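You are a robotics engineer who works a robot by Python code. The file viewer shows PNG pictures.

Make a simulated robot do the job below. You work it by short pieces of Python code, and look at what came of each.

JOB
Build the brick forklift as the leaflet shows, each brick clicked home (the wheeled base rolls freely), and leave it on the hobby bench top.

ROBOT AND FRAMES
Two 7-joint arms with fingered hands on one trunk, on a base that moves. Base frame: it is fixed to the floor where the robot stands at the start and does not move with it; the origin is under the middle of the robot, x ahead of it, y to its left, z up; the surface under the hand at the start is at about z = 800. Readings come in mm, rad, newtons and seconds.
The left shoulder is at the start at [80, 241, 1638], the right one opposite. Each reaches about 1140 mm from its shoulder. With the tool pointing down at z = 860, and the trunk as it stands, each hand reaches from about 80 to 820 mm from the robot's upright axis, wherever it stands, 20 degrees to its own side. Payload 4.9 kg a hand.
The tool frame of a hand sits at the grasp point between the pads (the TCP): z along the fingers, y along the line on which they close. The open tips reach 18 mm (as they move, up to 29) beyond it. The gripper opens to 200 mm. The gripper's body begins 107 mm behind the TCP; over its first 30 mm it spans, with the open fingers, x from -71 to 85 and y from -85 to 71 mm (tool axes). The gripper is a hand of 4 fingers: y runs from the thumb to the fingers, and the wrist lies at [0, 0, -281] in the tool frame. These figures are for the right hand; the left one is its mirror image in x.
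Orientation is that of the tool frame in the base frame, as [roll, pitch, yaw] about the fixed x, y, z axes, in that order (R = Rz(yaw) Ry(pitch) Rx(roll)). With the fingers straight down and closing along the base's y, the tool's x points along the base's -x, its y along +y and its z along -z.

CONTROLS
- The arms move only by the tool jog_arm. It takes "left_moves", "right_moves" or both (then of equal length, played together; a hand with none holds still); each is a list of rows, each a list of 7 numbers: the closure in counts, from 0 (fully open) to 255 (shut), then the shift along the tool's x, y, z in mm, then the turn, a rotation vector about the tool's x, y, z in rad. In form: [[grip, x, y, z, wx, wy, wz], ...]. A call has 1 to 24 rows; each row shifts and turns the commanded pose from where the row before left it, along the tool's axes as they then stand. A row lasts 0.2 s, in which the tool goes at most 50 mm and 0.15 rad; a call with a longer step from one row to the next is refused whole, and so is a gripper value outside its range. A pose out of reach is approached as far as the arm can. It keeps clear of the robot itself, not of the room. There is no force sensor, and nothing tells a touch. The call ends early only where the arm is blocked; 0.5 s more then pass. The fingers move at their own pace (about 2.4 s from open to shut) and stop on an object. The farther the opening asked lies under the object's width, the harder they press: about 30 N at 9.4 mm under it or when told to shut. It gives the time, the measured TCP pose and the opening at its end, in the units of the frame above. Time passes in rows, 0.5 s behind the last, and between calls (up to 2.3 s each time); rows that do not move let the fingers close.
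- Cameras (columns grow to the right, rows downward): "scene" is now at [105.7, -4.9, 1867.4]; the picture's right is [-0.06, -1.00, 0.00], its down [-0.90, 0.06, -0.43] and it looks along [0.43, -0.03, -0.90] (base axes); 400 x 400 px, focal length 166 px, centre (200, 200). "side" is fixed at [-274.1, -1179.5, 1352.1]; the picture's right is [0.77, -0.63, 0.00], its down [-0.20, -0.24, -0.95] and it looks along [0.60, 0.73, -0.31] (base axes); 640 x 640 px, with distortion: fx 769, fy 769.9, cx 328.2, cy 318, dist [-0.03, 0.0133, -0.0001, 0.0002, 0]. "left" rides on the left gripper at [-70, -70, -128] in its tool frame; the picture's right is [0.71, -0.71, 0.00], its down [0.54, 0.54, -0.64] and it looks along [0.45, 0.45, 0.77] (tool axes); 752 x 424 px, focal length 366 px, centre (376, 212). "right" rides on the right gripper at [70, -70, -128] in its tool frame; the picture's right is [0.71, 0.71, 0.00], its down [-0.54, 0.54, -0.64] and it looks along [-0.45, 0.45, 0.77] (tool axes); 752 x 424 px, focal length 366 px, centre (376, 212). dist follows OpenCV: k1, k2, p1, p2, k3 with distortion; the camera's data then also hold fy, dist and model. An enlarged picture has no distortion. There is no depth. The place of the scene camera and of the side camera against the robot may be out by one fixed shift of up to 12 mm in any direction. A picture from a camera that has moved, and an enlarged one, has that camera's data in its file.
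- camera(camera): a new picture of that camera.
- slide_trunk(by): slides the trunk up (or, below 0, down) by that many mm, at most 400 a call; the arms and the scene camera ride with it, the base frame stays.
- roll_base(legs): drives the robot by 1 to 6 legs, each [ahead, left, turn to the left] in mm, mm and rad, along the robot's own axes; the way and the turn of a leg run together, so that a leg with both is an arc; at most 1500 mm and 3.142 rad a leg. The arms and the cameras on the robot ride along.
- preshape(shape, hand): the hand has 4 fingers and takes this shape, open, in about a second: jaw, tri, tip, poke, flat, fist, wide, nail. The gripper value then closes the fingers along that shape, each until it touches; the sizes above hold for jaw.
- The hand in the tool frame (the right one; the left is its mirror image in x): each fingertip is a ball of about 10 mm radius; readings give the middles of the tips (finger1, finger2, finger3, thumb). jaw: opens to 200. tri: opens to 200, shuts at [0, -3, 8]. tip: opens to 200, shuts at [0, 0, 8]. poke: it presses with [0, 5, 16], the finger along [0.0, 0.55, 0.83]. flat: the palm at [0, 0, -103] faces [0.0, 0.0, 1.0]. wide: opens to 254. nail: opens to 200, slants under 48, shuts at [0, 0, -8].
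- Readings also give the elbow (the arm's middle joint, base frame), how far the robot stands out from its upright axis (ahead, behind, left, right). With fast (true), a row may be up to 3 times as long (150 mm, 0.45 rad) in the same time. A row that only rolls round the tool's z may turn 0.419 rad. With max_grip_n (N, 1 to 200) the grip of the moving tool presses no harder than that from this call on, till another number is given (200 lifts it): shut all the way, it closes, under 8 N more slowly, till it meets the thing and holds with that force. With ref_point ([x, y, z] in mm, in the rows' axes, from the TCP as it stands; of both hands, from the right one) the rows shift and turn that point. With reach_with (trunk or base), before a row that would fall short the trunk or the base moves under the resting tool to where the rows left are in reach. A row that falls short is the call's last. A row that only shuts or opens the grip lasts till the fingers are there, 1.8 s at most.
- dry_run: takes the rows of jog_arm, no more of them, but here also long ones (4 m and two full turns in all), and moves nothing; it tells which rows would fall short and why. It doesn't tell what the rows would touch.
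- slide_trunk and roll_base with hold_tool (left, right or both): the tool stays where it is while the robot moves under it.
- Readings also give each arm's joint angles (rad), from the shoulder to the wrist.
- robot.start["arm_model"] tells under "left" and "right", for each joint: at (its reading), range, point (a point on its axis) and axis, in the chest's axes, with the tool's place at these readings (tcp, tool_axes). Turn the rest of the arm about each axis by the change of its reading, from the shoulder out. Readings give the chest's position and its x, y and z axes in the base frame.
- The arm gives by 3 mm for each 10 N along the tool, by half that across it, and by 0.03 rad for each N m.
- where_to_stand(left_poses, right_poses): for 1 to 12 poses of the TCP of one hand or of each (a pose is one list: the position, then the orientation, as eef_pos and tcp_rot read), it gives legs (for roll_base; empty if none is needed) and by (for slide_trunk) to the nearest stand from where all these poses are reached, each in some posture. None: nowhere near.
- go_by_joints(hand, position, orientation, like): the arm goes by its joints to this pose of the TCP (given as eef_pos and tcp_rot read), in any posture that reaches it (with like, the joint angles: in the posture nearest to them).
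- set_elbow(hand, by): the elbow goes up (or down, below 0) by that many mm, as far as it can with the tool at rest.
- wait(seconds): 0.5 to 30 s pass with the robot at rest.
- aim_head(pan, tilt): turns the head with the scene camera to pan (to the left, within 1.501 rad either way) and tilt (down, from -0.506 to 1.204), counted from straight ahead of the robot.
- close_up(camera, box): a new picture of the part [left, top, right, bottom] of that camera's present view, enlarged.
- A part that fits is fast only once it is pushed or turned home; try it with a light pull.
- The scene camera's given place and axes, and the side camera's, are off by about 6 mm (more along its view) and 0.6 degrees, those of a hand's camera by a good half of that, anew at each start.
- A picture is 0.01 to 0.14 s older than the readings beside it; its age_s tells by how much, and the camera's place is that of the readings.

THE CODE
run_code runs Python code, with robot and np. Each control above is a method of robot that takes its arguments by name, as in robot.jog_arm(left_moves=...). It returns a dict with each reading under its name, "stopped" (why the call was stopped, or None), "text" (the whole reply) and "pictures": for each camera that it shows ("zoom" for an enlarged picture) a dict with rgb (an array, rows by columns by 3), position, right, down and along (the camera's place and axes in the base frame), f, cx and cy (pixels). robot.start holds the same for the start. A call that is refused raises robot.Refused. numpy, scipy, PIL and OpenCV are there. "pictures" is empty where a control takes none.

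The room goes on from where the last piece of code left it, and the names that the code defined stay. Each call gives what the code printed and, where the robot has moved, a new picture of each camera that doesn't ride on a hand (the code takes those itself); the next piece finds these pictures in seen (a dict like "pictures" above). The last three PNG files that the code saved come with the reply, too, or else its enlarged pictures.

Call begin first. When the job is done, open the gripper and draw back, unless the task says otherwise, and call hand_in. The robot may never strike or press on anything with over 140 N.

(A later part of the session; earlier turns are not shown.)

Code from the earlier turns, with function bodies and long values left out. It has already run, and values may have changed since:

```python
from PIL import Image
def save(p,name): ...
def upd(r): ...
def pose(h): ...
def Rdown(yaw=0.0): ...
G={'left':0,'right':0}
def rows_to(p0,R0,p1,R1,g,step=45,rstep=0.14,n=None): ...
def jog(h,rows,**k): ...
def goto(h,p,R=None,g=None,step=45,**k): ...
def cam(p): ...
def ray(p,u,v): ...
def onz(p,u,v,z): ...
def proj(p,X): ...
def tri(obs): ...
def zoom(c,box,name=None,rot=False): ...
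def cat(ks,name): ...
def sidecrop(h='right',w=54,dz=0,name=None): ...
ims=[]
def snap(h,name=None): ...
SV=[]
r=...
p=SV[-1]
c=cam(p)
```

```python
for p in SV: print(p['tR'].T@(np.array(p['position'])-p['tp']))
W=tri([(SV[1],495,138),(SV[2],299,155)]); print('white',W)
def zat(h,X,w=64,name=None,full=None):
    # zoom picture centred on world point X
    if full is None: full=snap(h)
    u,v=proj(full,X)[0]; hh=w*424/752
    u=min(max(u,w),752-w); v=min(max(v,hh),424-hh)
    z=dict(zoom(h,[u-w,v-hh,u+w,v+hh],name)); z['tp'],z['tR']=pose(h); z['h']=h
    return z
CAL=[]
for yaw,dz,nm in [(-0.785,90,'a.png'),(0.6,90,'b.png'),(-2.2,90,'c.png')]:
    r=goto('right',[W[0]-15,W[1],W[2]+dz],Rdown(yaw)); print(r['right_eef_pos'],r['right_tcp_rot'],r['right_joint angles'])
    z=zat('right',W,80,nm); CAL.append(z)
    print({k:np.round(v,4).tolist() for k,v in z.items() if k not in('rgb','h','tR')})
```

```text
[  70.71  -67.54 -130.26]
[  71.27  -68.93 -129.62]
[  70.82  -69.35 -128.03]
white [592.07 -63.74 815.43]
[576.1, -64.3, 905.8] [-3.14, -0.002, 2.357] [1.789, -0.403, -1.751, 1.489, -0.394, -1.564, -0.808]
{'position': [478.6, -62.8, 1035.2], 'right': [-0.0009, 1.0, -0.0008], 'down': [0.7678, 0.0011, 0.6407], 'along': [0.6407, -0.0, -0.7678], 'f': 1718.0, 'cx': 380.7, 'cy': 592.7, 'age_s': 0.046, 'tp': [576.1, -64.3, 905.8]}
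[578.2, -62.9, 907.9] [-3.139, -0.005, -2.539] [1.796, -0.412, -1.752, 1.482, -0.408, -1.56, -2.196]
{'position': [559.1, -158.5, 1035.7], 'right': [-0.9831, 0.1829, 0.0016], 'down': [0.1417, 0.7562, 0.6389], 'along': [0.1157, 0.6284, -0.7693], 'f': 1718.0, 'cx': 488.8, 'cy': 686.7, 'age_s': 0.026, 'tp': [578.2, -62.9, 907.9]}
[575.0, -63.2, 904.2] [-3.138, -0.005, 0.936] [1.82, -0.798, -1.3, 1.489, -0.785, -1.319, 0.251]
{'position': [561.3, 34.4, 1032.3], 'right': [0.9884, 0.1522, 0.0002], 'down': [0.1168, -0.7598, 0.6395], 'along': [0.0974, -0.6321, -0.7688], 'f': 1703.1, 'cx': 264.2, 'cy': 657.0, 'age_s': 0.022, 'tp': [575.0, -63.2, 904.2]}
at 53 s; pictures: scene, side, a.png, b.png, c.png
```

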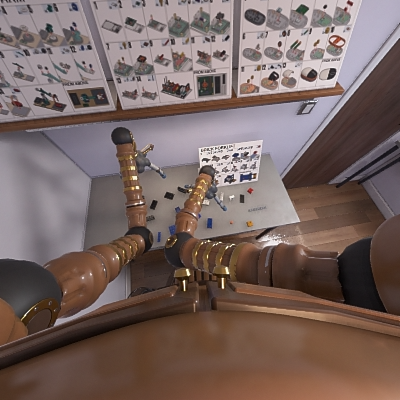

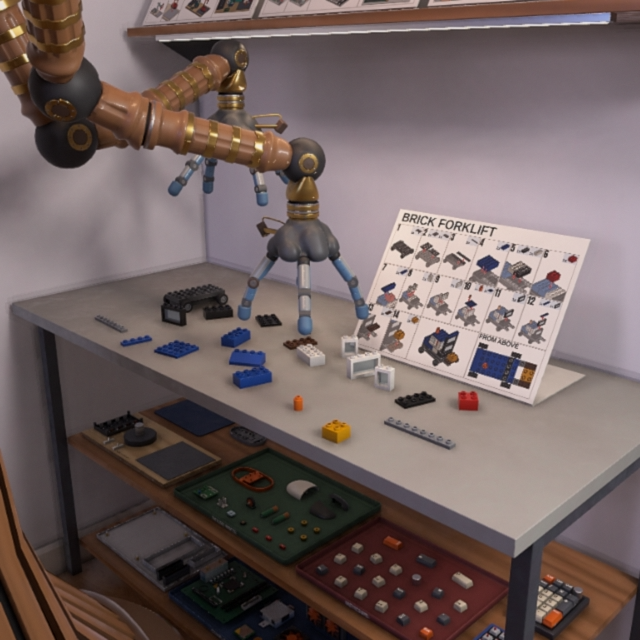

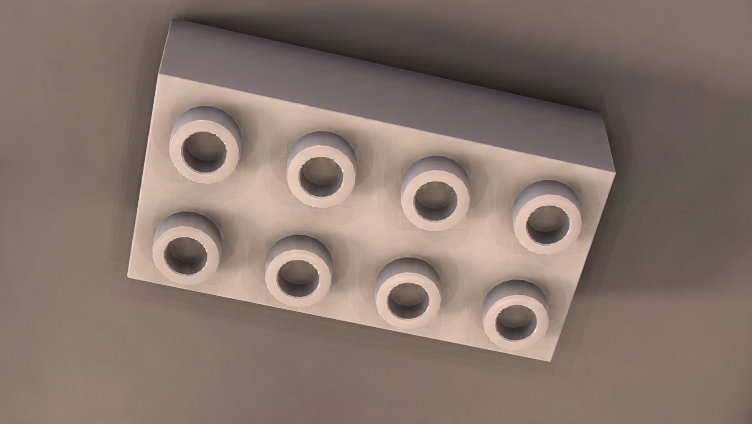

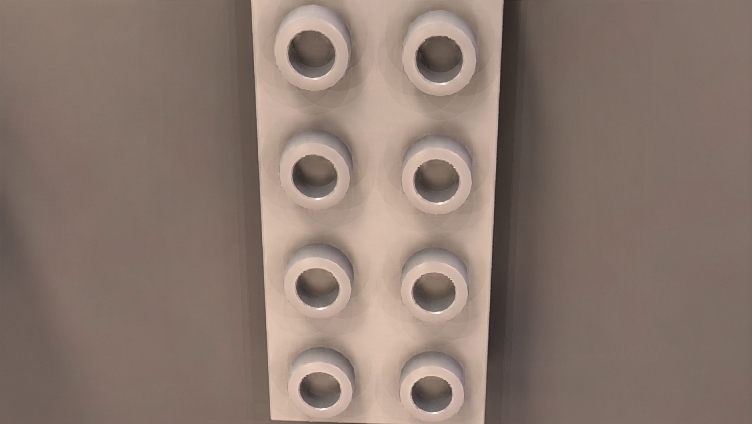

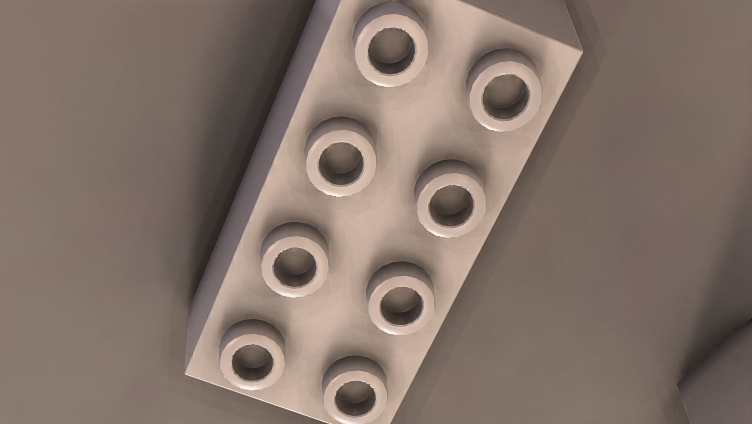

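```python
lib = r'''
import numpy as np, cv2, math
from scipy.spatial.transform import Rotation as Rot
from PIL import Image
D=dict(p=16.0,gap=0.1,ro=4.7,ri=3.0,hs=4.5,pl=6.4)
def T4(R=None,t=(0,0,0)):
    T=np.eye(4)
    if R is not None: T[:3,:3]=R
    T[:3,3]=t; return T
def Rz(a): return Rot.from_euler('z',a).as_matrix()
def TP(x,y,z,yaw): return T4(Rz(yaw),(x,y,z))
def app(T,P): return np.asarray(P,float)@T[:3,:3].T+T[:3,3]
def inv(T): return np.linalg.inv(T)
def desc(T):
    e=Rot.from_matrix(T[:3,:3]).as_euler('xyz'); return np.round(np.r_[T[:3,3],np.degrees(e)],2)
class Part:
    # origin: bottom centre; nx studs along x, ny along y; lv plates high
    def __init__(s,nx,ny,lv,kind='box',h=None):
        s.nx,s.ny,s.lv,s.kind,s.h0=nx,ny,lv,kind,h; s.build()
    def build(s):
        p=D['p']; s.h=s.h0 if s.h0 else s.lv*D['pl']; h=s.h
        a=s.nx*p/2-D['gap']; b=s.ny*p/2-D['gap']; s.a,s.b=a,b
        st=[((i-(s.nx-1)/2)*p,(j-(s.ny-1)/2)*p) for i in range(s.nx) for j in range(s.ny)]
        if s.kind=='slope': st=[q for q in st if q[0]>0]
        s.st=np.array(st); P=[];Tn=[];K=[]
        def line(A,B,k,sp=1.6):
            A=np.array(A,float);B=np.array(B,float);L=np.linalg.norm(B-A);n=max(2,int(L/sp))
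            for t in (np.arange(n)+.5)/n: P.append(A+t*(B-A));Tn.append((B-A)/L);K.append(k)
        def circ(c,r,z,k,n=20):
            for t in np.arange(n)*2*np.pi/n+0.1:
                P.append((c[0]+r*np.cos(t),c[1]+r*np.sin(t),z));Tn.append((-np.sin(t),np.cos(t),0));K.append(k)
        C=[(-a,-b),(a,-b),(a,b),(-a,b)]
        s.boxes=[];s.cyl=[]
        if s.kind=='round':
            circ((0,0),a,h,0,40);circ((0,0),a,0,2,40); s.cyl.append((0,0,a,0,h))
        elif s.kind=='slope':
            hl=D.get('hl',6.4)
            for y in(-b,b):
                line((0,y,h),(a,y,h),0);line((0,y,h),(-a,y,hl),0);line((-a,y,0),(a,y,0),2);line((a,y,0),(a,y,h),1);line((-a,y,0),(-a,y,hl),1)
            line((a,-b,h),(a,b,h),0);line((0,-b,h),(0,b,h),0);line((-a,-b,hl),(-a,b,hl),0);line((a,-b,0),(a,b,0),2);line((-a,-b,0),(-a,b,0),2)
            s.boxes+= [((0,-b,0),(a,b,h))]+[((-a*(k+1)/6,-b,0),(a,b,h-(h-hl)*(k+1)/6)) for k in range(6)]
        else:
            for i in range(4):
                A,B=C[i],C[(i+1)%4]
                line((*A,h),(*B,h),0)
                line((*A,0),(*A,h),1)
                if s.kind!='base': line((*A,0),(*B,0),2)
            s.boxes.append(((-a,-b,0),(a,b,h)))
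        for c in st:
            circ(c,D['ro'],h+D['hs'],3);circ(c,D['ri'],h+D['hs'],4,16);circ(c,D['ro'],h,5)
            s.cyl.append((c[0],c[1],D['ro'],h,h+D['hs']))
        s.P,s.T,s.K=np.array(P),np.array(Tn),np.array(K)
    def hits(s,P,o,e=0.25):
        d=o-P; d/=np.linalg.norm(d,axis=1)[:,None]; hit=np.zeros(len(P),bool)
        d=np.where(np.abs(d)<1e-9,1e-9,d)
        for lo,hi in s.boxes:
            t1=(np.array(lo)+e-P)/d;t2=(np.array(hi)-e-P)/d
            tn=np.minimum(t1,t2).max(1);tf=np.maximum(t1,t2).min(1); hit|=(tf>np.maximum(tn,0))
        A=d[:,0]**2+d[:,1]**2
        for x,y,r,z0,z1 in s.cyl:
            qx,qy=P[:,0]-x,P[:,1]-y; B=qx*d[:,0]+qy*d[:,1]; Cc=qx*qx+qy*qy-(r-e)**2; dis=B*B-A*Cc; ok=dis>0; sq=np.sqrt(np.maximum(dis,0))
            ta,tb=(-B-sq)/A,(-B+sq)/A; u1,u2=(z0-e-P[:,2])/d[:,2],(z1-e-P[:,2])/d[:,2]
            hit|=ok&(np.minimum(tb,np.maximum(u1,u2))>np.maximum(np.maximum(ta,np.minimum(u1,u2)),0))
        return hit
def caps_hit(P,o,caps):
    hit=np.zeros(len(P),bool); d=o-P; L=np.linalg.norm(d,axis=1); d=d/L[:,None]
    for c,r in caps:
        t=((c-P)*d).sum(1); tt=np.clip(t,0,L); hit|=(np.linalg.norm(P+d*tt[:,None]-c,axis=1)<r)&(t>-4)
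    return hit
class View:
    # C: camera pose (4x4) in the working frame
    def __init__(s,pic,C,caps=()):
        s.rgb=pic['rgb']; s.f,s.cx,s.cy=pic['f'],pic['cx'],pic['cy']; s.C=C; s.caps=caps; s.cache={}
        s.I=np.sqrt(s.rgb.astype(np.float32)+8)*16
    def sm(s,sig):
        if sig not in s.cache: s.cache[sig]=cv2.GaussianBlur(s.I,(0,0),sig)
        return s.cache[sig]
    def pr(s,X):
        q=(X-s.C[:3,3])@s.C[:3,:3]; return np.stack([s.f*q[...,0]/q[...,2]+s.cx-0.5,s.f*q[...,1]/q[...,2]+s.cy-0.5],-1)
    def ten(s,sig):
        k=('t',sig)
        if k not in s.cache:
            I=s.sm(1.2); gx=cv2.Sobel(I,cv2.CV_32F,1,0)/8; gy=cv2.Sobel(I,cv2.CV_32F,0,1)/8
            a,b,c=(gx*gx).sum(2),(gx*gy).sum(2),(gy*gy).sum(2); n=a+c+30
            s.cache[k]=cv2.GaussianBlur(np.stack([(a-c)/n,2*b/n],-1),(0,0),sig)
        return s.cache[k]
def samp(I,uv):
    sh=uv.shape[:-1]; m=uv.reshape(-1,2).astype(np.float32); n=len(m); w=1000; pad=(-n)%w
    m=np.vstack([m,np.zeros((pad,2),np.float32)]).reshape(-1,w,2)
    o=cv2.remap(I,m[...,0],m[...,1],cv2.INTER_LINEAR,borderMode=cv2.BORDER_CONSTANT)
    return o.reshape(-1,I.shape[2])[:n].reshape(*sh,I.shape[2])
def visible(items,T,v,occ=(),kinds=None,margin=3):
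    # items: [(part,Tlocal)], returns points, tangents in the object frame
    Ps=[];Ts=[];Ks=[]
    for pt,L in items:
        m=np.ones(len(pt.P),bool) if kinds is None else np.isin(pt.K,kinds)
        Ps.append(app(L,pt.P[m]));Ts.append(pt.T[m]@L[:3,:3].T);Ks.append(pt.K[m])
    P=np.vstack(Ps);Tn=np.vstack(Ts);K=np.concatenate(Ks); X=app(T,P); o=v.C[:3,3]
    uv=v.pr(X); H,W=v.rgb.shape[:2]
    ok=(uv[:,0]>margin)&(uv[:,0]<W-margin)&(uv[:,1]>margin)&(uv[:,1]<H-margin)
    for pt,L in [(a,T@b) for a,b in items]+list(occ):
        idx=np.where(ok)[0]
        if not len(idx): break
        Li=inv(L); ok[idx[pt.hits(app(Li,X[idx]),app(Li,o))]]=False
    if len(v.caps): ok&=~caps_hit(X,o,v.caps)
    return P[ok],Tn[ok],K[ok]
def uvn(v,T,P,Tn):
    X=app(T,P); uv=v.pr(X); t=v.pr(X+0.1*Tn@T[:3,:3].T)-uv; t/=np.linalg.norm(t,axis=1)[:,None]+1e-12
    return uv,np.stack([-t[:,1],t[:,0]],1)
def score(v,T,P,Tn,sig):
    if not len(P): return 0
    uv,n=uvn(v,T,P,Tn); g=samp(v.ten(sig),uv); return float((g[:,0]*(n[:,0]**2-n[:,1]**2)+g[:,1]*2*n[:,0]*n[:,1]).sum())
def pert(T,x,c):
    R=Rot.from_rotvec(x[3:]).as_matrix(); return T4(R,c-R@c+x[:3])@T
def coarse(items,T,views,rng=6,step=1.0,yaws=(0,),occ=(),zs=(0,),nmax=500):
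    best=(-1e9,T); g=np.arange(-rng,rng+1e-6,step); dd=np.array([(x,y,z) for x in g for y in g for z in zs])
    for a in yaws:
        Ta=pert(T,np.array([0,0,0,0,0,a]),T[:3,3]); tot=np.zeros(len(dd))
        for v in views:
            P,Tn,K=visible(items,Ta,v,occ,(0,1,3,4,5),margin=-20)
            if len(P)<5: continue
            if len(P)>nmax: k=np.random.RandomState(0).choice(len(P),nmax,replace=False);P,Tn=P[k],Tn[k]
            sc=v.f/np.linalg.norm(T[:3,3]-v.C[:3,3]); sig=max(1.0,round(sc*step*0.4*2)/2)
            _,n=uvn(v,Ta,P,Tn); uv=v.pr(app(Ta,P)[None]+dd[:,None]); gg=samp(v.ten(sig),uv)
            tot+=(gg[...,0]*(n[:,0]**2-n[:,1]**2)+gg[...,1]*2*n[:,0]*n[:,1]).sum(1)
        k=tot.argmax()
        if tot[k]>best[0]: best=(tot[k],T4(None,dd[k])@Ta)
    return best[1]
def match(v,T,P,Tn,rng,sig=1.0):
    uv,n=uvn(v,T,P,Tn); ss=np.arange(-rng-1,rng+1.01,0.5); t=np.stack([n[:,1],-n[:,0]],1)
    pr=sum(samp(v.sm(sig),uv[:,None]+ss[None,:,None]*n[:,None]+k*t[:,None]) for k in(-1.5,0,1.5))/3
    g=np.linalg.norm(pr[:,2:]-pr[:,:-2],axis=2); s=ss[1:-1]
    pk=np.zeros_like(g); pk[:,1:-1]=np.where((g[:,1:-1]>=g[:,:-2])&(g[:,1:-1]>g[:,2:]),g[:,1:-1],0)
    k=(np.sqrt(pk)*np.exp(-0.5*(s/(rng*0.8))**2)).argmax(1); i=np.arange(len(P)); k=np.clip(k,1,len(s)-2)
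    a,b,c=g[i,k-1],g[i,k],g[i,k+1]; d=s[k]+0.5*np.clip(0.5*(a-c)/np.minimum(a-2*b+c,-1e-6),-1,1)
    w=pk[i,k]**2/(pk[i,k]**2+25)
    H,W=v.rgb.shape[:2]; w*=(uv[:,0]>rng+3)&(uv[:,0]<W-rng-3)&(uv[:,1]>rng+3)&(uv[:,1]<H-rng-3)
    return uv+d[:,None]*n,n,d,w
KW=np.array([1,1,0.5,1,1,0.4])
def fit(items,T,views,free=(1,1,1,1,1,1),occ=(),rngs=(1.2,0.9,0.7,0.5,0.4,0.4,0.4),kinds=None,prior=None):
    free=np.array(free,bool); T0=T.copy()
    for it,rg in enumerate(rngs):
        if it in(0,2,4): vis=[visible(items,T,v,occ,kinds) for v in views]
        c=T[:3,3].copy(); Js=[];rs=[];ws=[];N=0
        for v,(P,Tn,K) in zip(views,vis):
            if len(P)<3: continue
            sc=v.f/np.linalg.norm(c-v.C[:3,3]); rp=max(2.0,rg*sc)
            q,n,d,w=match(v,T,P,Tn,rp); uv=v.pr(app(T,P)); J=np.zeros((len(P),6))
            for k in range(6):
                e=np.zeros(6); e[k]=1e-2 if k<3 else 1e-4
                J[:,k]=((v.pr(app(pert(T,e,c),P))-uv)*n).sum(1)/e[k]
            Js.append(J);rs.append(np.c_[d,np.full(len(d),rp),np.full(len(d),sc)]);ws.append(w*KW[K])
        J=np.vstack(Js)[:,free];rr=np.vstack(rs);w0=np.concatenate(ws);d=rr[:,0];x=np.zeros(free.sum())
        for k in range(4):
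            w=w0/(1+((d-J@x)/(rr[:,1]*(0.6 if k==0 else 0.3)))**2)
            A=J.T@(J*w[:,None])+1e-3*np.eye(len(x)); x=np.linalg.solve(A,J.T@(w*d))
        xx=np.zeros(6);xx[free]=x;T=pert(T,xx,c)
    e=(d-J@x); inl=(np.abs(e)<1.5)&(w0>0.1)
    info=dict(n=len(d),inl=round(float(inl.mean()),2),rms=round(float(np.sqrt((w*e*e).sum()/w.sum())),2))
    return T,info
def overlay(v,objs,name=None,occ=(),up=1):
    im=cv2.resize(np.ascontiguousarray(v.rgb),None,fx=up,fy=up,interpolation=cv2.INTER_CUBIC)
    cols=[(0,255,0),(255,255,0),(0,255,255),(255,0,255)]
    for k,(items,T) in enumerate(objs):
        oc=list(occ)+[(a,T2@b) for j,(it2,T2) in enumerate(objs) if j!=k for a,b in it2]
        P,Tn,K=visible(items,T,v,oc)
        if len(P):
            for u in (v.pr(app(T,P))+0.5)*up-0.5: cv2.circle(im,(int(round(u[0]*8)),int(round(u[1]*8))),7,cols[k%4],-1,cv2.LINE_AA,3)
    if name: Image.fromarray(im).save(name)
    return im
'''
open('lib.py','w').write(lib); exec(lib)
def camT(p): 
    c=cam(p); U,_,Vt=np.linalg.svd(c['R']); return T4(U@Vt,c['o'])
B24=Part(4,2,3); I4=np.eye(4)
a=onz(CAL[0],204,152,820); b=onz(CAL[0],549,226,820); yaw=math.atan2(*(b-a)[1::-1]); print(np.linalg.norm(b-a),yaw)
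ims=[]; Ts=[]
for z in CAL:
    v=View(z,camT(z)); T=coarse([(B24,I4)],TP(W[0],W[1],799,yaw),[v],rng=10,step=1,yaws=(-.03,0,.03),zs=(-4,0,4))
    T,info=fit([(B24,I4)],T,[v],rngs=(1.5,1.2,1,.8,.7,.5,.4,.4,.4)); print(desc(T),info); Ts.append(T)
    ims.append(overlay(v,[([(B24,I4)],T)],up=2))
Image.fromarray(ims[0]).save('a.png');Image.fromarray(ims[2]).save('b.png')
```

```text
48.31334888760498 1.3425411961634552
[594.53 -64.94 795.98  -0.02  -0.03  77.1 ] {'n': 569, 'inl': 0.86, 'rms': 0.55}
[592.2  -61.43 794.67   0.33  -0.36  77.16] {'n': 468, 'inl': 0.91, 'rms': 0.46}
[591.82 -66.72 793.78  -0.19   0.5   77.02] {'n': 527, 'inl': 0.94, 'rms': 0.52}
at 53 s; pictures: a.png, b.png
```

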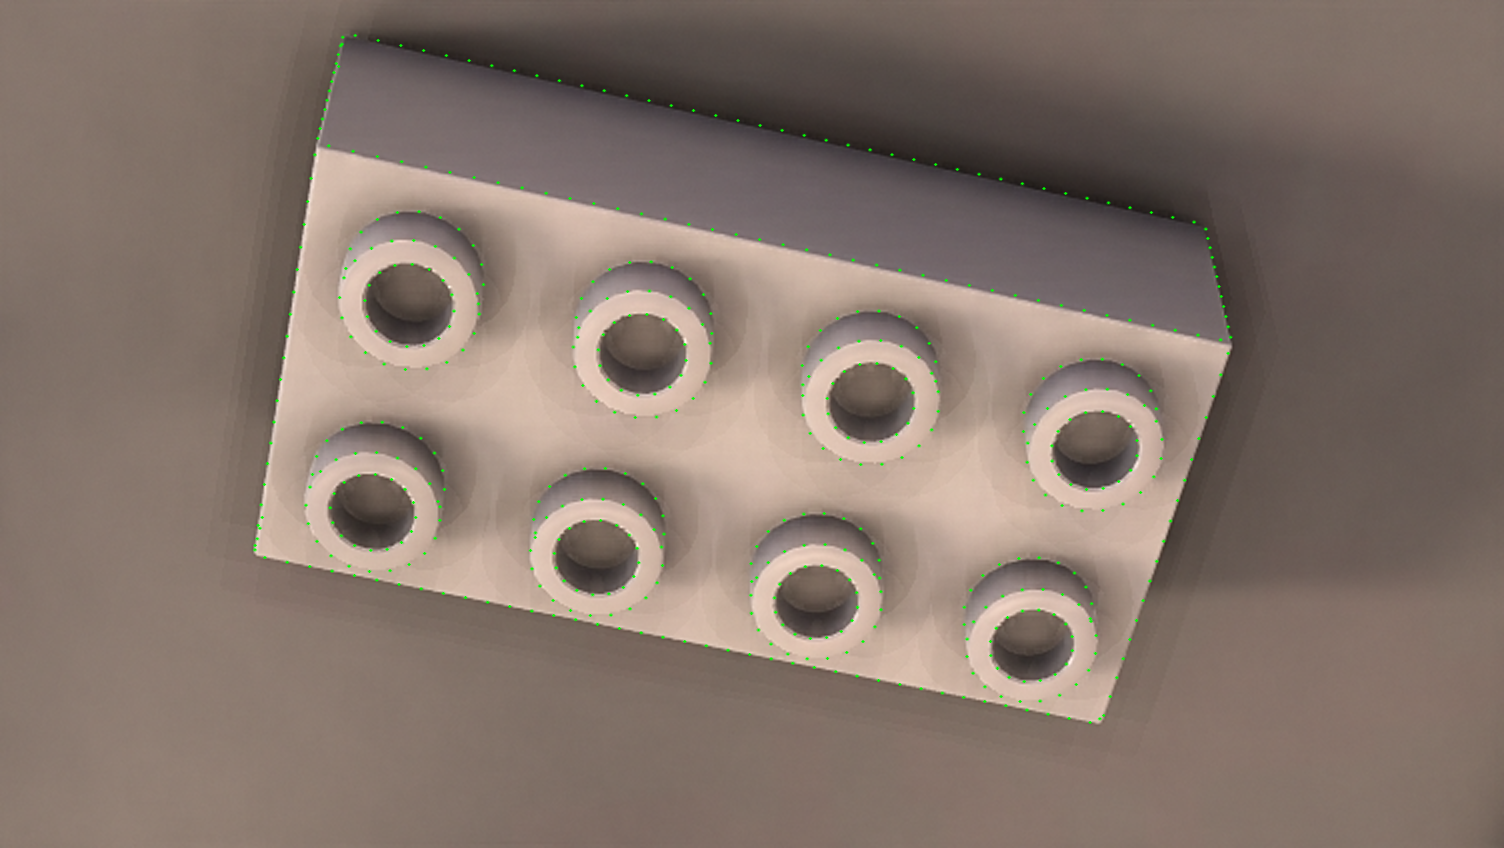

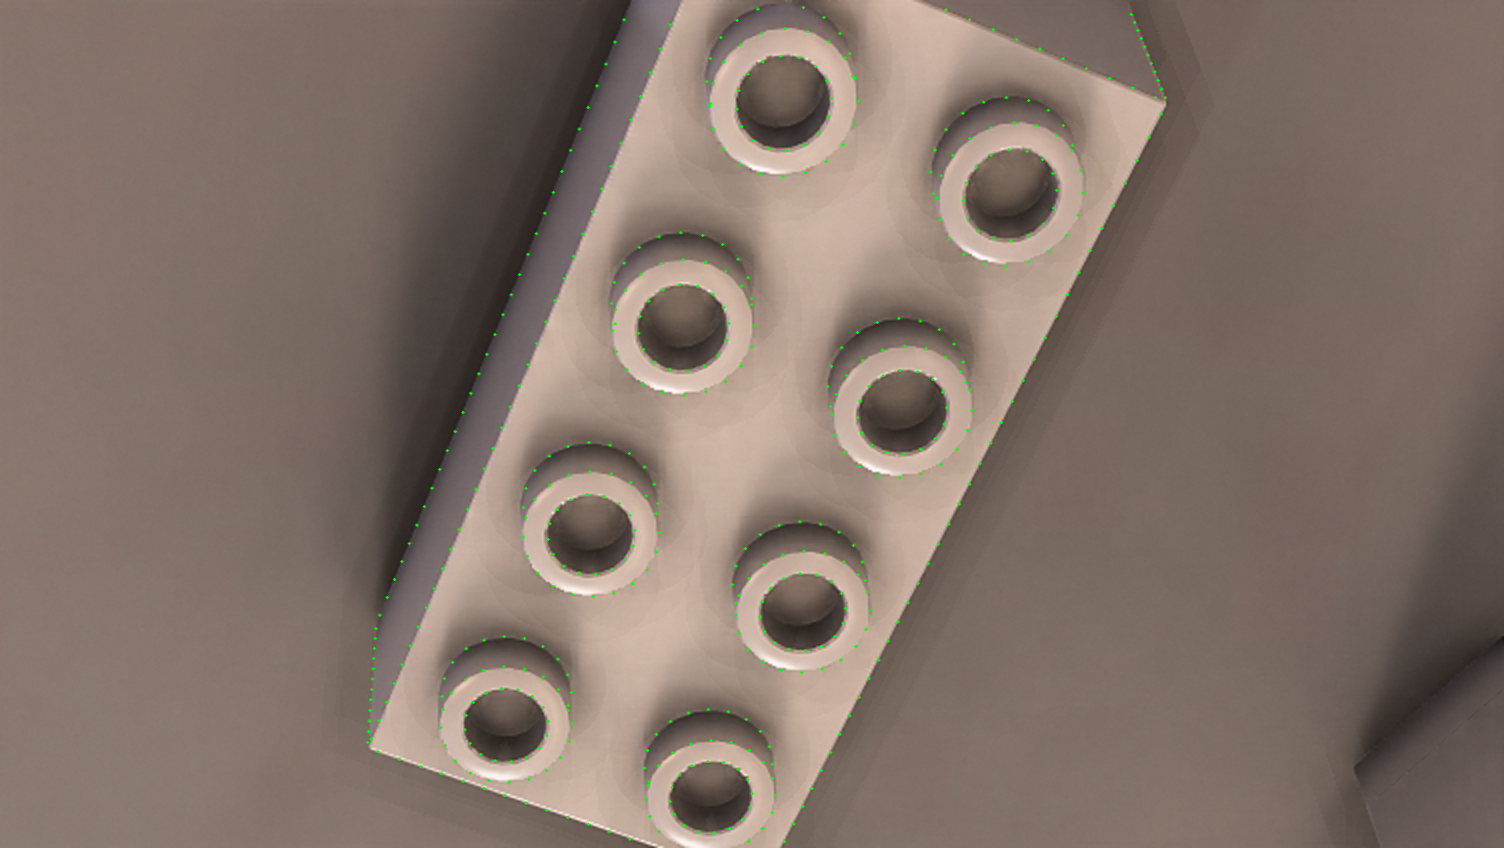

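```python
CMD={h:T4(pose(h)[1],pose(h)[0]) for h in('left','right')}
def meas(h): p,R=pose(h); return T4(R,p)
def mv(h,p=None,R=None,g=None,step=45,rstep=0.14,n=None,**k):
    C=CMD[h]; p=C[:3,3] if p is None else np.array(p,float); R=C[:3,:3] if R is None else R
    if g is not None: G[h]=g
    rows=rows_to(C[:3,3],C[:3,:3],p,R,G[h],step,rstep,n)
    r=jog(h,rows,**k); CMD[h]=T4(R,p); return r
DATA=[]
W=np.array([592.5,-64,816.])
rs=np.random.RandomState(1)
for yaw,dz,tx,ty in [(-2.2,90,0,0),(-3.0,110,0,0),(-3.8,90,0,0),(-3.0,160,0.15,0),(-2.3,130,-0.2,0.1),(-1.6,90,0,0),(-1.6,170,0.2,-0.15),(-0.8,120,0,-0.25),(-0.8,80,0,0),(0,100,0,0),(0,150,-0.2,0),(0.8,100,0,0),(0.4,140,0.15,-0.15),(-0.8,90,0,0)]:
    R=Rot.from_rotvec([tx,ty,0]).as_matrix()@Rdown(yaw)
    p=W-R[:,2]*dz+np.array([-20,0,0])+np.r_[rs.uniform(-8,8,2),0]
    r=mv('right',p,R)
    z=zat('right',W,100 if dz<125 else 85)
    DATA.append((CMD['right'].copy(),meas('right'),z))
    print(desc(inv(CMD['right'])@meas('right')), np.round(app(inv(CMD['right']),z['position']),1), r['right_joint angles'][6],r['time'])
```

```text
[ 0.22  0.    0.6   0.32  0.17 -0.02] [  71.9  -68.9 -129.1] 0.25 54.0
[-0.64  1.66  0.8  -0.15  0.17 -0.25] [  68.3  -70.9 -128.1] 1.009 55.7
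[ 1.19 -0.19  0.8   0.26  0.06  0.03] [  70.6  -69.4 -128.3] 1.808 57.3
[-0.73  1.01 -0.16  0.12  0.38 -0.11] [  70.4  -69.9 -128. ] 0.99 59.5
[-0.02  0.43  0.51 -0.21 -0.25  0.05] [  71.8  -69.9 -127.4] 0.639 61.2
[-1.73  1.34  1.4  -0.03 -0.29 -0.2 ] [  71.3  -70.  -125.9] -0.122 63.0
[-2.6  -0.03  2.25 -0.17 -0.24 -0.17] [  69.3  -70.8 -125.5] -0.305 63.8
[-1.98 -1.58  0.86 -0.08 -0.33 -0.36] [  69.6  -70.3 -127.6] -0.696 65.6
[-1.68 -0.48  1.5  -0.09  0.06 -0.14] [  69.3  -69.3 -126.8] -0.798 67.7
[ 0.15 -1.97  1.6   0.26 -0.17  0.03] [  69.9  -69.4 -127.9] -1.569 69.4
[-0.49 -1.17  0.25  0.03  0.02 -0.21] [  68.9  -69.4 -126.9] -1.531 70.4
[ 1.36 -1.44  1.4  -0.26 -0.11 -0.38] [  69.   -71.9 -126.7] -2.37 72.1
[-0.16  0.07  0.71 -0.06 -0.39  0.16] [  69.6  -68.6 -127. ] -2.094 73.3
[-0.69 -0.33  1.   -0.02 -0.4   0.21] [  71.2  -68.6 -126.7] -1.094 75.5
at 75 s; pictures: scene, side, 133_zoom.png, 136_zoom.png, 139_zoom.png
```

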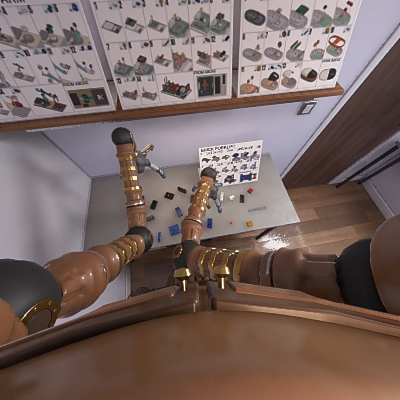

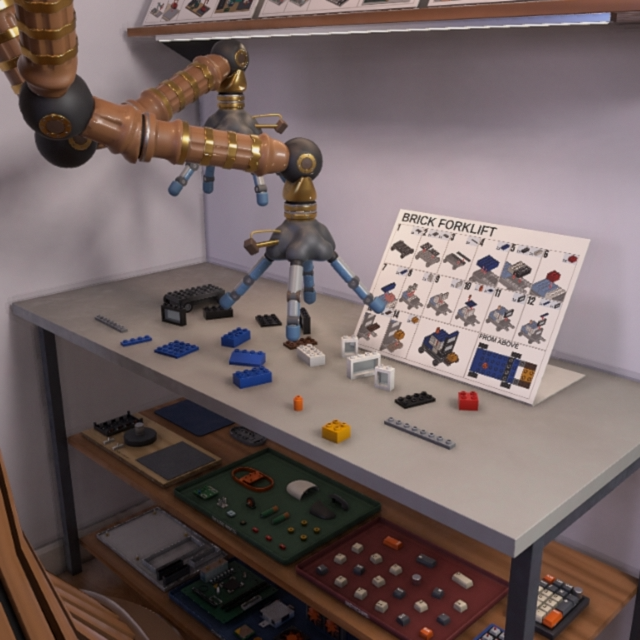

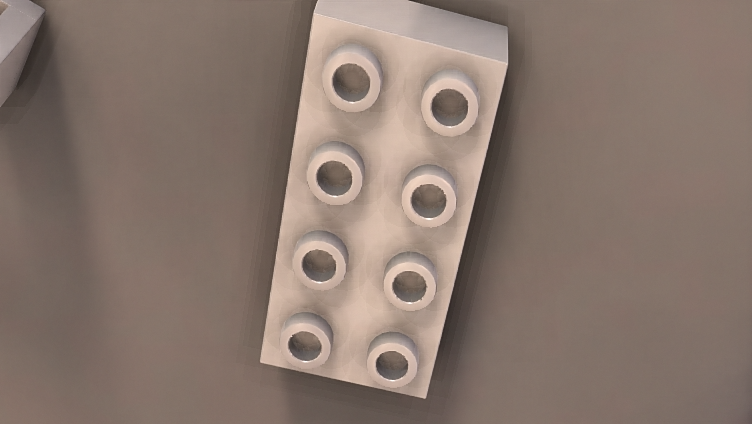

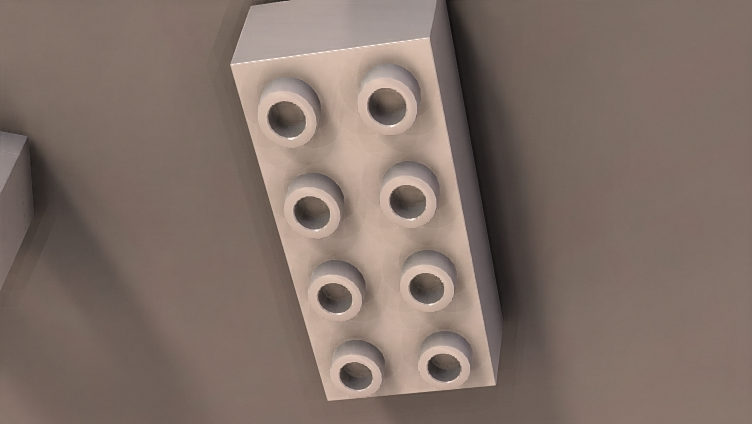

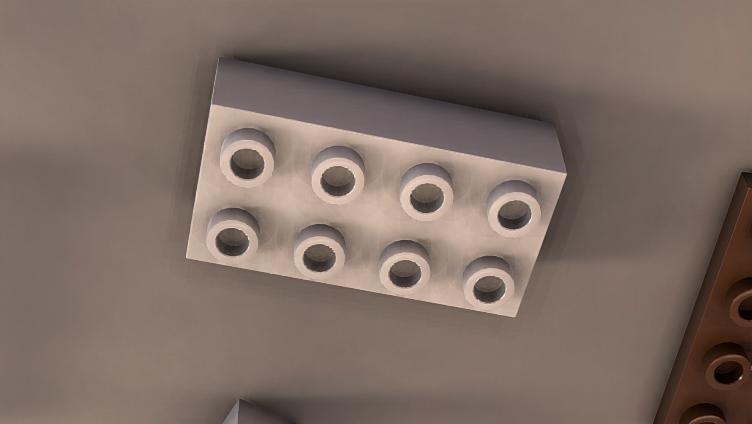

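```python
from scipy.optimize import least_squares
import time
t0=time.time()
VS=[];TB=[]
for C,M,z in DATA:
    v=View(z,camT(z)); T=coarse([(B24,I4)],TP(592.5,-64,795,1.345),[v],rng=6,step=1,zs=(-3,0,3))
    T,info=fit([(B24,I4)],T,[v],rngs=(1.5,1.2,1,.8,.7,.5,.4,.4,.4)); VS.append(v);TB.append(T)
print(time.time()-t0)
# refine dims
def dimfit():
    keys=['gap','ro','ri','hs','pl']; rows=[];rhs=[];ww=[]
    base=Part(4,2,3); alt=[]
    for k in keys:
        D[k]+=0.002; alt.append(Part(4,2,3)); D[k]-=0.002
    A=np.zeros((5,5));b=np.zeros(5)
    for v,T in zip(VS,TB):
        Pv,_,_=visible([(base,I4)],T,v); st={tuple(q) for q in Pv.round(4)}; m=np.array([tuple(q) in st for q in base.P.round(4)])
        P,Tn,K=base.P[m],base.T[m],base.K[m]; q,n,d,w=match(v,T,P,Tn,3); uv=v.pr(app(T,P)); w=w*KW[K]/(1+(d/1.)**2)
        Jd=np.stack([((v.pr(app(T,a.P[m]))-uv)*n).sum(1)/0.002 for a in alt],1)
        Jp=np.stack([((v.pr(app(pert(T,np.eye(6)[k]*1e-4,T[:3,3]),P))-uv)*n).sum(1)/1e-4 for k in range(6)],1)
        Q=np.linalg.solve(Jp.T@(Jp*w[:,None]),Jp.T@(np.c_[Jd,d]*w[:,None])); E=np.c_[Jd,d]-Jp@Q
        A+=E[:,:5].T@(E[:,:5]*w[:,None]); b+=E[:,:5].T@(E[:,5]*w)
    return dict(zip(keys,np.linalg.solve(A,b).round(3)))
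D['gap']=0.11
print(dimfit())
NOM={'right':T4(np.array([[0.7071,-0.5416,-0.4546],[0.7071,0.5416,0.4546],[0,-0.6429,0.766]]),(70,-70,-128)),
     'left':T4(np.array([[0.7071,0.5416,0.4546],[-0.7071,0.5416,0.4546],[0,-0.6429,0.766]]),(-70,-70,-128))}
for h in NOM: NOM[h][:3,:3]=Rot.from_matrix(NOM[h][:3,:3]).as_matrix()
def X6(x): return T4(Rot.from_rotvec(x[3:6]).as_matrix(),x[:3])
def handeye(tools,rel,h,B0):
    def res(x):
        X=NOM[h]@X6(x[:6]); B=pert(B0,x[6:12],B0[:3,3]); o=[]
        for A,Q in zip(tools,rel):
            Bi=A@X@Q; o+=list(Bi[:3,3]-B[:3,3])+list(200*Rot.from_matrix(Bi[:3,:3]@B[:3,:3].T).as_rotvec())
        return np.array(o)
    s=least_squares(res,np.zeros(12)); e=s.fun.reshape(-1,6)
    print(' corr',s.x[:3],np.degrees(s.x[3:6]),'obj',desc(pert(B0,s.x[6:12],B0[:3,3])),'rms',e.std(0))
    return NOM[h]@X6(s.x[:6]),e
rel=[inv(v.C)@T for v,T in zip(VS,TB)]
B0=TP(592.5,-64,795,1.345)
Xc,ec=handeye([d[0] for d in DATA],rel,'right',B0)
Xm,em=handeye([d[1] for d in DATA],rel,'right',B0)
Xr,er=handeye([v.C@inv(NOM['right']) for v in VS],rel,'right',B0)
print(np.c_[ec[:,:3],em[:,:3],er[:,:3]])
Image.new('RGB',(8,8)).save('a.png')
```

```text
9.091334342956543
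{'gap': np.float64(0.137), 'ro': np.float64(-0.08), 'ri': np.float64(-0.048), 'hs': np.float64(-0.32), 'pl': np.float64(-0.114)}
 corr [-0.07  2.27 -5.52] [ 0.17  0.35 -0.54] obj [590.72 -63.34 800.52   0.17   0.01  77.65] rms [0.53 0.91 0.86 0.81 0.54 0.71]
 corr [ 0.53  2.99 -6.21] [ 0.21  0.2  -0.24] obj [591.33 -64.63 800.52   0.05  -0.01  77.42] rms [0.6  0.46 0.72 0.61 0.43 0.31]
 corr [ 0.61  2.56 -5.85] [ 0.22  0.12 -0.15] obj [591.66 -63.05 800.34   0.06  -0.02  77.24] rms [0.58 0.35 0.54 0.58 0.42 0.43]
[[-0.32 -1.76 -1.61 -0.78  0.35 -1.36  0.36 -0.07 -0.48]
 [ 0.56  0.62 -0.76  0.33 -0.27 -0.52 -1.14  0.06  0.05]
 [-0.49  0.48  0.48  0.5   1.03  0.72 -0.28 -0.21  1.08]
 [-0.97 -0.39 -0.18 -0.62 -0.1   0.95  0.83 -0.16  0.05]
 [ 0.45 -0.49 -0.87  0.58 -0.25 -0.3   0.4  -0.4  -0.79]
 [-0.08 -0.12  0.34  0.84 -0.87 -0.12 -0.5   0.39 -0.82]
 [-0.12  1.55  1.62  0.12  0.1  -0.1  -0.14 -0.08  0.16]
 [-0.82  1.49 -0.13 -0.65  0.2   0.22 -0.94  0.39  0.71]
 [ 0.54  0.18  1.28  0.73  0.36  0.69  0.29  0.3   0.52]
 [ 0.42  0.74 -0.06 -0.27 -0.44 -0.73 -0.04 -0.24  0.25]
 [-0.46 -0.18  0.27 -1.02  0.17  1.12 -0.32 -0.09 -0.26]
 [ 0.59 -0.12  0.08 -0.5  -0.36 -0.48  0.67 -0.42 -0.4 ]
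 [ 0.61 -1.4  -1.13  0.49  0.5  -0.74  0.75  0.87 -0.37]
 [ 0.09 -0.58  0.67  0.25 -0.4   0.67  0.06 -0.33  0.3 ]]
at 75 s; pictures: a.png
```

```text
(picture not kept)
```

```python
D.update(gap=0.24,ro=4.62,ri=2.95,hs=4.2,pl=6.4); B24=Part(4,2,3)
TB=[fit([(B24,I4)],T,[v],rngs=(.5,.4,.4,.4))[0] for v,T in zip(VS,TB)]
print(dimfit())
rel=[inv(v.C)@T for v,T in zip(VS,TB)]
def avgT(Ts,w=None):
    return T4(Rot.from_matrix([T[:3,:3] for T in Ts]).mean(w).as_matrix(),np.average([T[:3,3] for T in Ts],0,w))
def toolest(z):
    # tool pose from the two noisy readings that come with a picture
    A=camT(z)@inv(NOM[z['h']]); return avgT([A,T4(z['tR'],z['tp'])])
HE={}
HE['right'],e=handeye([toolest(d[2]) for d in DATA],rel,'right',B0)
r=mv('right',[480,-330,1000],Rdown(-np.pi/4))
SL=[]
for (x,y),nm in [((560,400),'a.png'),((400,380),'b.png'),((420,120),'c.png')]:
    r=mv('left',[x,y,1000.],Rdown(np.pi/4)); print(r['left_eef_pos'],r['left_tcp_rot'],r['left_joint angles'],r['chest position'])
    SL.append(snap('left',nm))
```

```text
{'gap': np.float64(0.022), 'ro': np.float64(-0.014), 'ri': np.float64(-0.0), 'hs': np.float64(-0.057), 'pl': np.float64(-0.111)}
 corr [ 1.06  0.49 -4.74] [-0.11 -0.02  0.  ] obj [591.44 -63.95 799.94   0.01  -0.03  77.07] rms [0.34 0.39 0.35 0.27 0.17 0.23]
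[558.1, 400.0, 1001.2] [3.141, 0.001, -2.357] [-0.112, 0.133, 0.482, 1.756, -0.065, -1.869, 1.972] [4.4, -0.2, 1638.0]
[402.2, 379.6, 999.3] [-3.14, 0.001, -2.357] [-0.113, -0.248, 0.429, 2.107, 0.106, -1.873, 2.086] [3.5, -0.0, 1639.5]
[420.1, 119.9, 1001.8] [3.141, 0.001, -2.357] [-0.305, -0.197, -0.033, 2.087, -0.009, -1.888, 2.693] [4.0, -1.6, 1638.0]
at 83 s; pictures: scene, side, a.png, b.png, c.png
```

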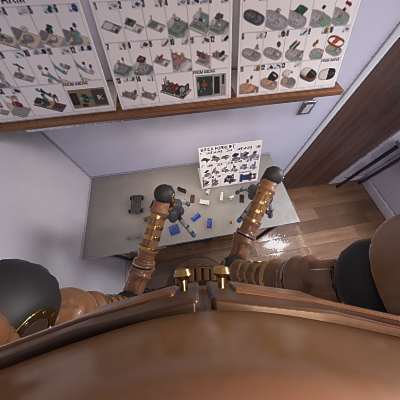

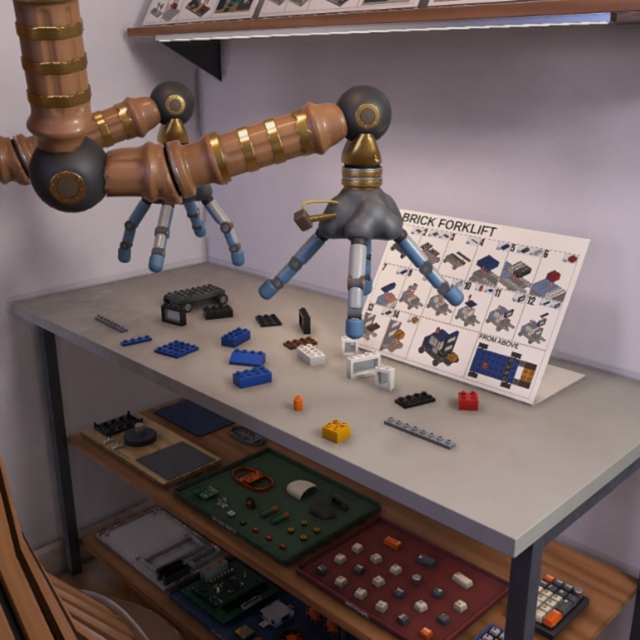

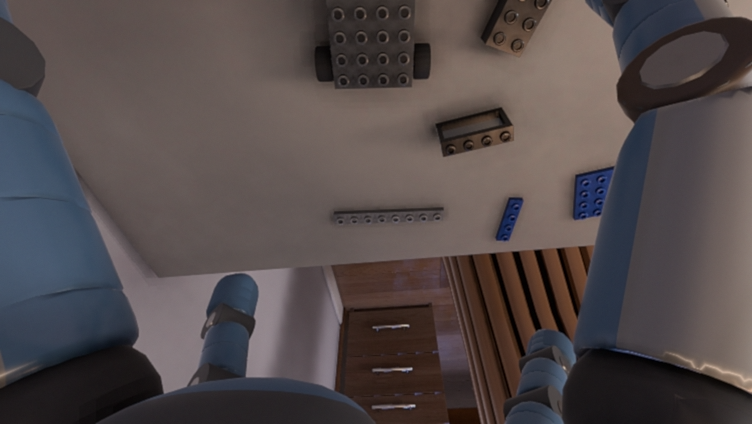

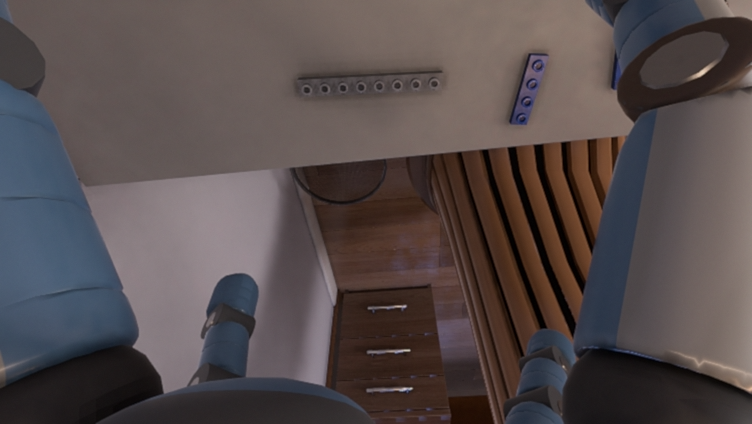

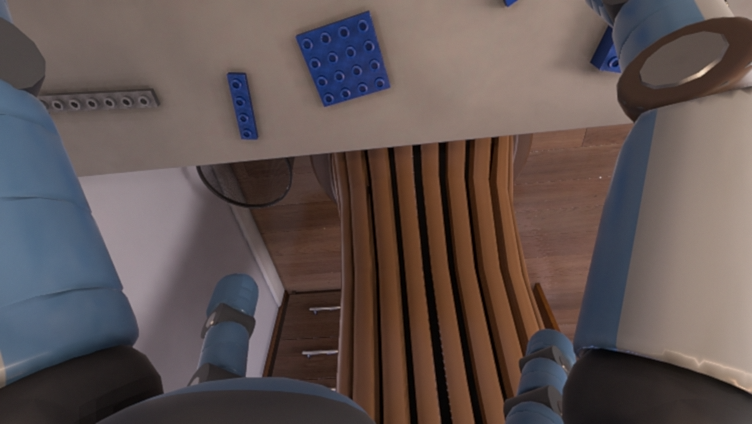

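```python
HE['left']=NOM['left'].copy()
def wview(z,tool=None):
    return View(z,(toolest(z) if tool is None else tool)@HE[z['h']])
PT=dict(base=Part(8,4,1,'base',h=6.4),p34=Part(4,3,1),p24=Part(4,2,1),g1=Part(8,1,1),g2=Part(8,1,1),bl1=Part(4,2,3),bl2=Part(4,2,3),white=Part(4,2,3),black=Part(4,2,3),
 red=Part(2,2,3),slope=Part(2,4,3,'slope'),wa=Part(2,1,6),wb=Part(2,1,6),w4=Part(4,1,6),roof=Part(4,4,1),orange=Part(1,1,3,'round'),k1=Part(4,1,6),k2=Part(4,1,6),p14=Part(4,1,1),brown=Part(4,2,1),yellow=Part(2,2,3))
LOC={}
def guess(n,pic,a,b,c=None):
    z=800+PT[n].h+4.2; v=wview(pic)
    def oz(u): d=v.C[:3,:3]@np.array([(u[0]-v.cx)/v.f,(u[1]-v.cy)/v.f,1]); return v.C[:3,3]+d*(z-v.C[2,3])/d[2]
    A,B=oz(a),oz(b); m=(A+B)/2 if c is None else oz(c)
    LOC[n]=TP(m[0],m[1],800,math.atan2(B[1]-A[1],B[0]-A[0])); print(n,desc(LOC[n])[[0,1,5]],round(np.linalg.norm(B-A),1))
guess('g1',SV[0],(263,93),(386,78)); guess('p24',SV[0],(417,144),(406,180),(419,163)); guess('red',SV[0],(345,213),(355,203),(355,212))
guess('wa',SV[0],(493,186),(510,181)); guess('w4',SV[0],(555,209),(580,171)); guess('wb',SV[1],(450,217),(461,206)); guess('brown',SV[2],(378,158),(372,195),(382,177))
guess('slope',SV[2],(343,71),(388,35)); guess('bl1',SV[2],(476,79),(491,126),(491,99)); guess('k1',SV[2],(425,233),(462,249)); guess('p34',SV[2],(512,207),(525,182),(525,201))
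guess('k2',SL[0],(450,149),(505,135)); guess('g2',SL[1],(306,90),(435,82)); guess('p14',SL[1],(538,65),(520,117)); guess('roof',SL[2],(308,45),(362,28),(344,61))
guess('white',SV[2],(275,146),(323,154),(299,157))
LOC['white']=TP(591.44,-63.95,800,np.radians(77.07))
Wb=LOC['bl1'][:3,3]+[0,0,19]
DL=[]
for yaw,dz,tx,ty in [(0.6,110,0,0),(0,90,0,0),(-0.8,150,0.15,0),(-0.8,90,0,0),(-1.6,130,-0.2,0.1),(-1.6,90,0,0),(-2.3,170,0.2,-0.15),(-2.3,120,0,-0.25),(-2.3,80,0,0),(-3.0,100,0,0),(-3.0,150,-0.2,0),(-3.7,100,0,0),(-3.1,140,0.15,-0.15),(-2.3,90,0,0)]:
    R=Rot.from_rotvec([tx,ty,0]).as_matrix()@Rdown(yaw)
    p=Wb-R[:,2]*dz+np.r_[rs.uniform(-8,8,2),0]
    r=mv('left',p,R); r=upd(robot.wait(seconds=0.5))
    z=zat('left',Wb,100 if dz<125 else 85)
    DL.append((CMD['left'].copy(),meas('left'),z))
    print(desc(inv(CMD['left'])@meas('left')), r['left_joint angles'][6],r['time'])
save(z,'a.png')
```

```text
g1 [ 523.87 -424.83   97.07] 111.8
p24 [ 604.67 -333.6   -11.16] 44.4
red [ 660.3  -401.18  140.8 ] 18.3
wa [ 607.54 -256.08  111.57] 16.3
w4 [ 616.15 -189.57  169.2 ] 47.5
wb [663.57 -95.69 148.05] 17.7
brown [621.8   18.76  -7.74] 48.1
slope [492.34   3.46 127.07] 46.0
bl1 [530.34 112.61  26.34] 48.2
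k1 [685.68  87.5   60.4 ] 50.5
p34 [654.4  178.92 170.94] 35.2
k2 [497.47 311.4  -73.23] 48.1
g2 [379.45 385.33 -86.41] 113.7
p14 [373.89 244.44 175.94] 47.3
roof [417.47 147.17 -73.95] 46.6
white [589.15 -62.71  78.88] 45.8
[ 1.02 -1.56  2.    0.03 -0.4   0.25] 2.442 85.1
[-1.58 -0.65 -0.8  -0.38  0.    0.26] 1.855 87.0
[-0.4  -0.21 -0.66  0.11  0.07  0.19] 1.141 89.0
[ 0.03 -0.83  0.1  -0.09  0.17  0.21] 1.056 90.4
[-0.03 -0.55 -0.29 -0.23 -0.12  0.25] 0.091 92.5
[-0.99  0.59  0.3  -0.32  0.    0.09] 0.246 93.8
[-2.31 -1.17  0.28 -0.21 -0.12  0.11] -0.291 95.9
[ 0.11 -1.47 -1.43 -0.04  0.01  0.07] -0.393 97.9
[ 0.06  1.83 -2.1  -0.15  0.11 -0.02] -0.443 99.3
[-1.21  0.14 -0.9   0.02  0.17 -0.14] -1.141 101.3
[-0.02 -1.58 -1.43 -0.09  0.14 -0.1 ] -1.278 102.7
[-1.12  1.14 -1.6   0.15 -0.11  0.09] -1.85 104.9
[-1.75  0.77 -1.35  0.22  0.3  -0.08] -1.093 106.9
[-2.15 -0.51 -0.1  -0.21 -0.11  0.21] -0.435 109.1
at 109 s; pictures: scene, side, a.png
```

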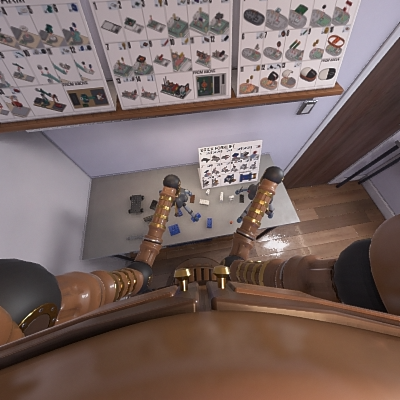

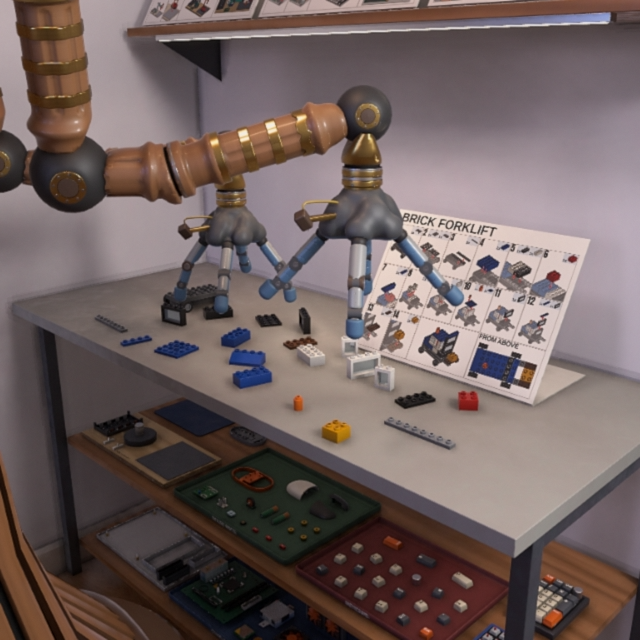

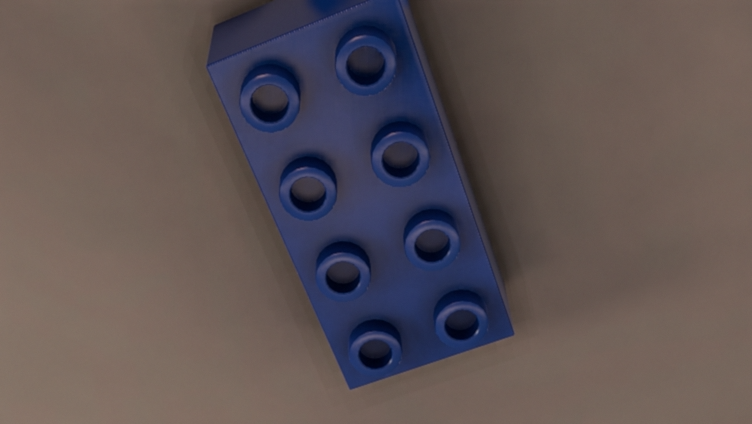

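```python
VL=[];TL=[]
for C,M,z in DL:
    v=wview(z); T=coarse([(B24,I4)],LOC['bl1'],[v],rng=9,step=1,zs=(-4,0,4),yaws=(-.04,0,.04))
    T,info=fit([(B24,I4)],T,[v],rngs=(1.5,1.2,1,.8,.7,.5,.4,.4,.4)); VL.append(v);TL.append(T); print(desc(T),info)
relL=[inv(v.C)@T for v,T in zip(VL,TL)]
HE['left'],e=handeye([toolest(d[2]) for d in DL],relL,'left',LOC['bl1'])
r=mv('left',[600,400,930],Rdown(-2.0))
z=zat('left',[610,400,830],190,'a.png'); ZB=z
```

```text
[536.48 115.38 800.42   0.04  -0.18  24.43] {'n': 552, 'inl': 0.96, 'rms': 0.27}
[536.96 112.61 801.03   0.3   -0.22  24.37] {'n': 561, 'inl': 0.98, 'rms': 0.3}
[534.67 110.5  800.13   0.27  -0.43  24.26] {'n': 582, 'inl': 0.95, 'rms': 0.35}
[534.49 110.29 801.78   0.18  -0.2   24.35] {'n': 593, 'inl': 0.94, 'rms': 0.36}
[531.25 110.11 803.68   0.14   0.24  24.34] {'n': 549, 'inl': 0.89, 'rms': 0.5}
[531.22 109.26 800.87  -0.02  -0.21  24.44] {'n': 556, 'inl': 0.95, 'rms': 0.39}
[527.85 111.7  799.55   0.11  -0.08  24.61] {'n': 519, 'inl': 0.96, 'rms': 0.37}
[529.04 111.74 800.14   0.17  -0.19  24.5 ] {'n': 573, 'inl': 0.98, 'rms': 0.33}
[530.1  112.08 800.25  -0.46  -0.59  24.58] {'n': 557, 'inl': 0.96, 'rms': 0.42}
[528.13 113.9  801.9   -0.09  -0.06  24.52] {'n': 587, 'inl': 0.97, 'rms': 0.39}
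[527.93 115.04 801.7   -0.21   0.27  24.31] {'n': 575, 'inl': 0.97, 'rms': 0.38}
[529.89 117.37 801.12  -0.     0.04  24.42] {'n': 565, 'inl': 0.96, 'rms': 0.38}
[527.97 114.92 800.46   0.15  -0.12  24.55] {'n': 592, 'inl': 0.98, 'rms': 0.41}
[529.06 111.22 800.83  -0.32  -0.13  24.38] {'n': 559, 'inl': 0.97, 'rms': 0.42}
 corr [1.7  2.6  3.39] [0.08 0.08 0.07] obj [532.56 114.02 800.1    0.07  -0.11  24.44] rms [0.47 0.34 0.66 0.57 0.76 0.38]
at 111 s; pictures: scene, side, a.png
```

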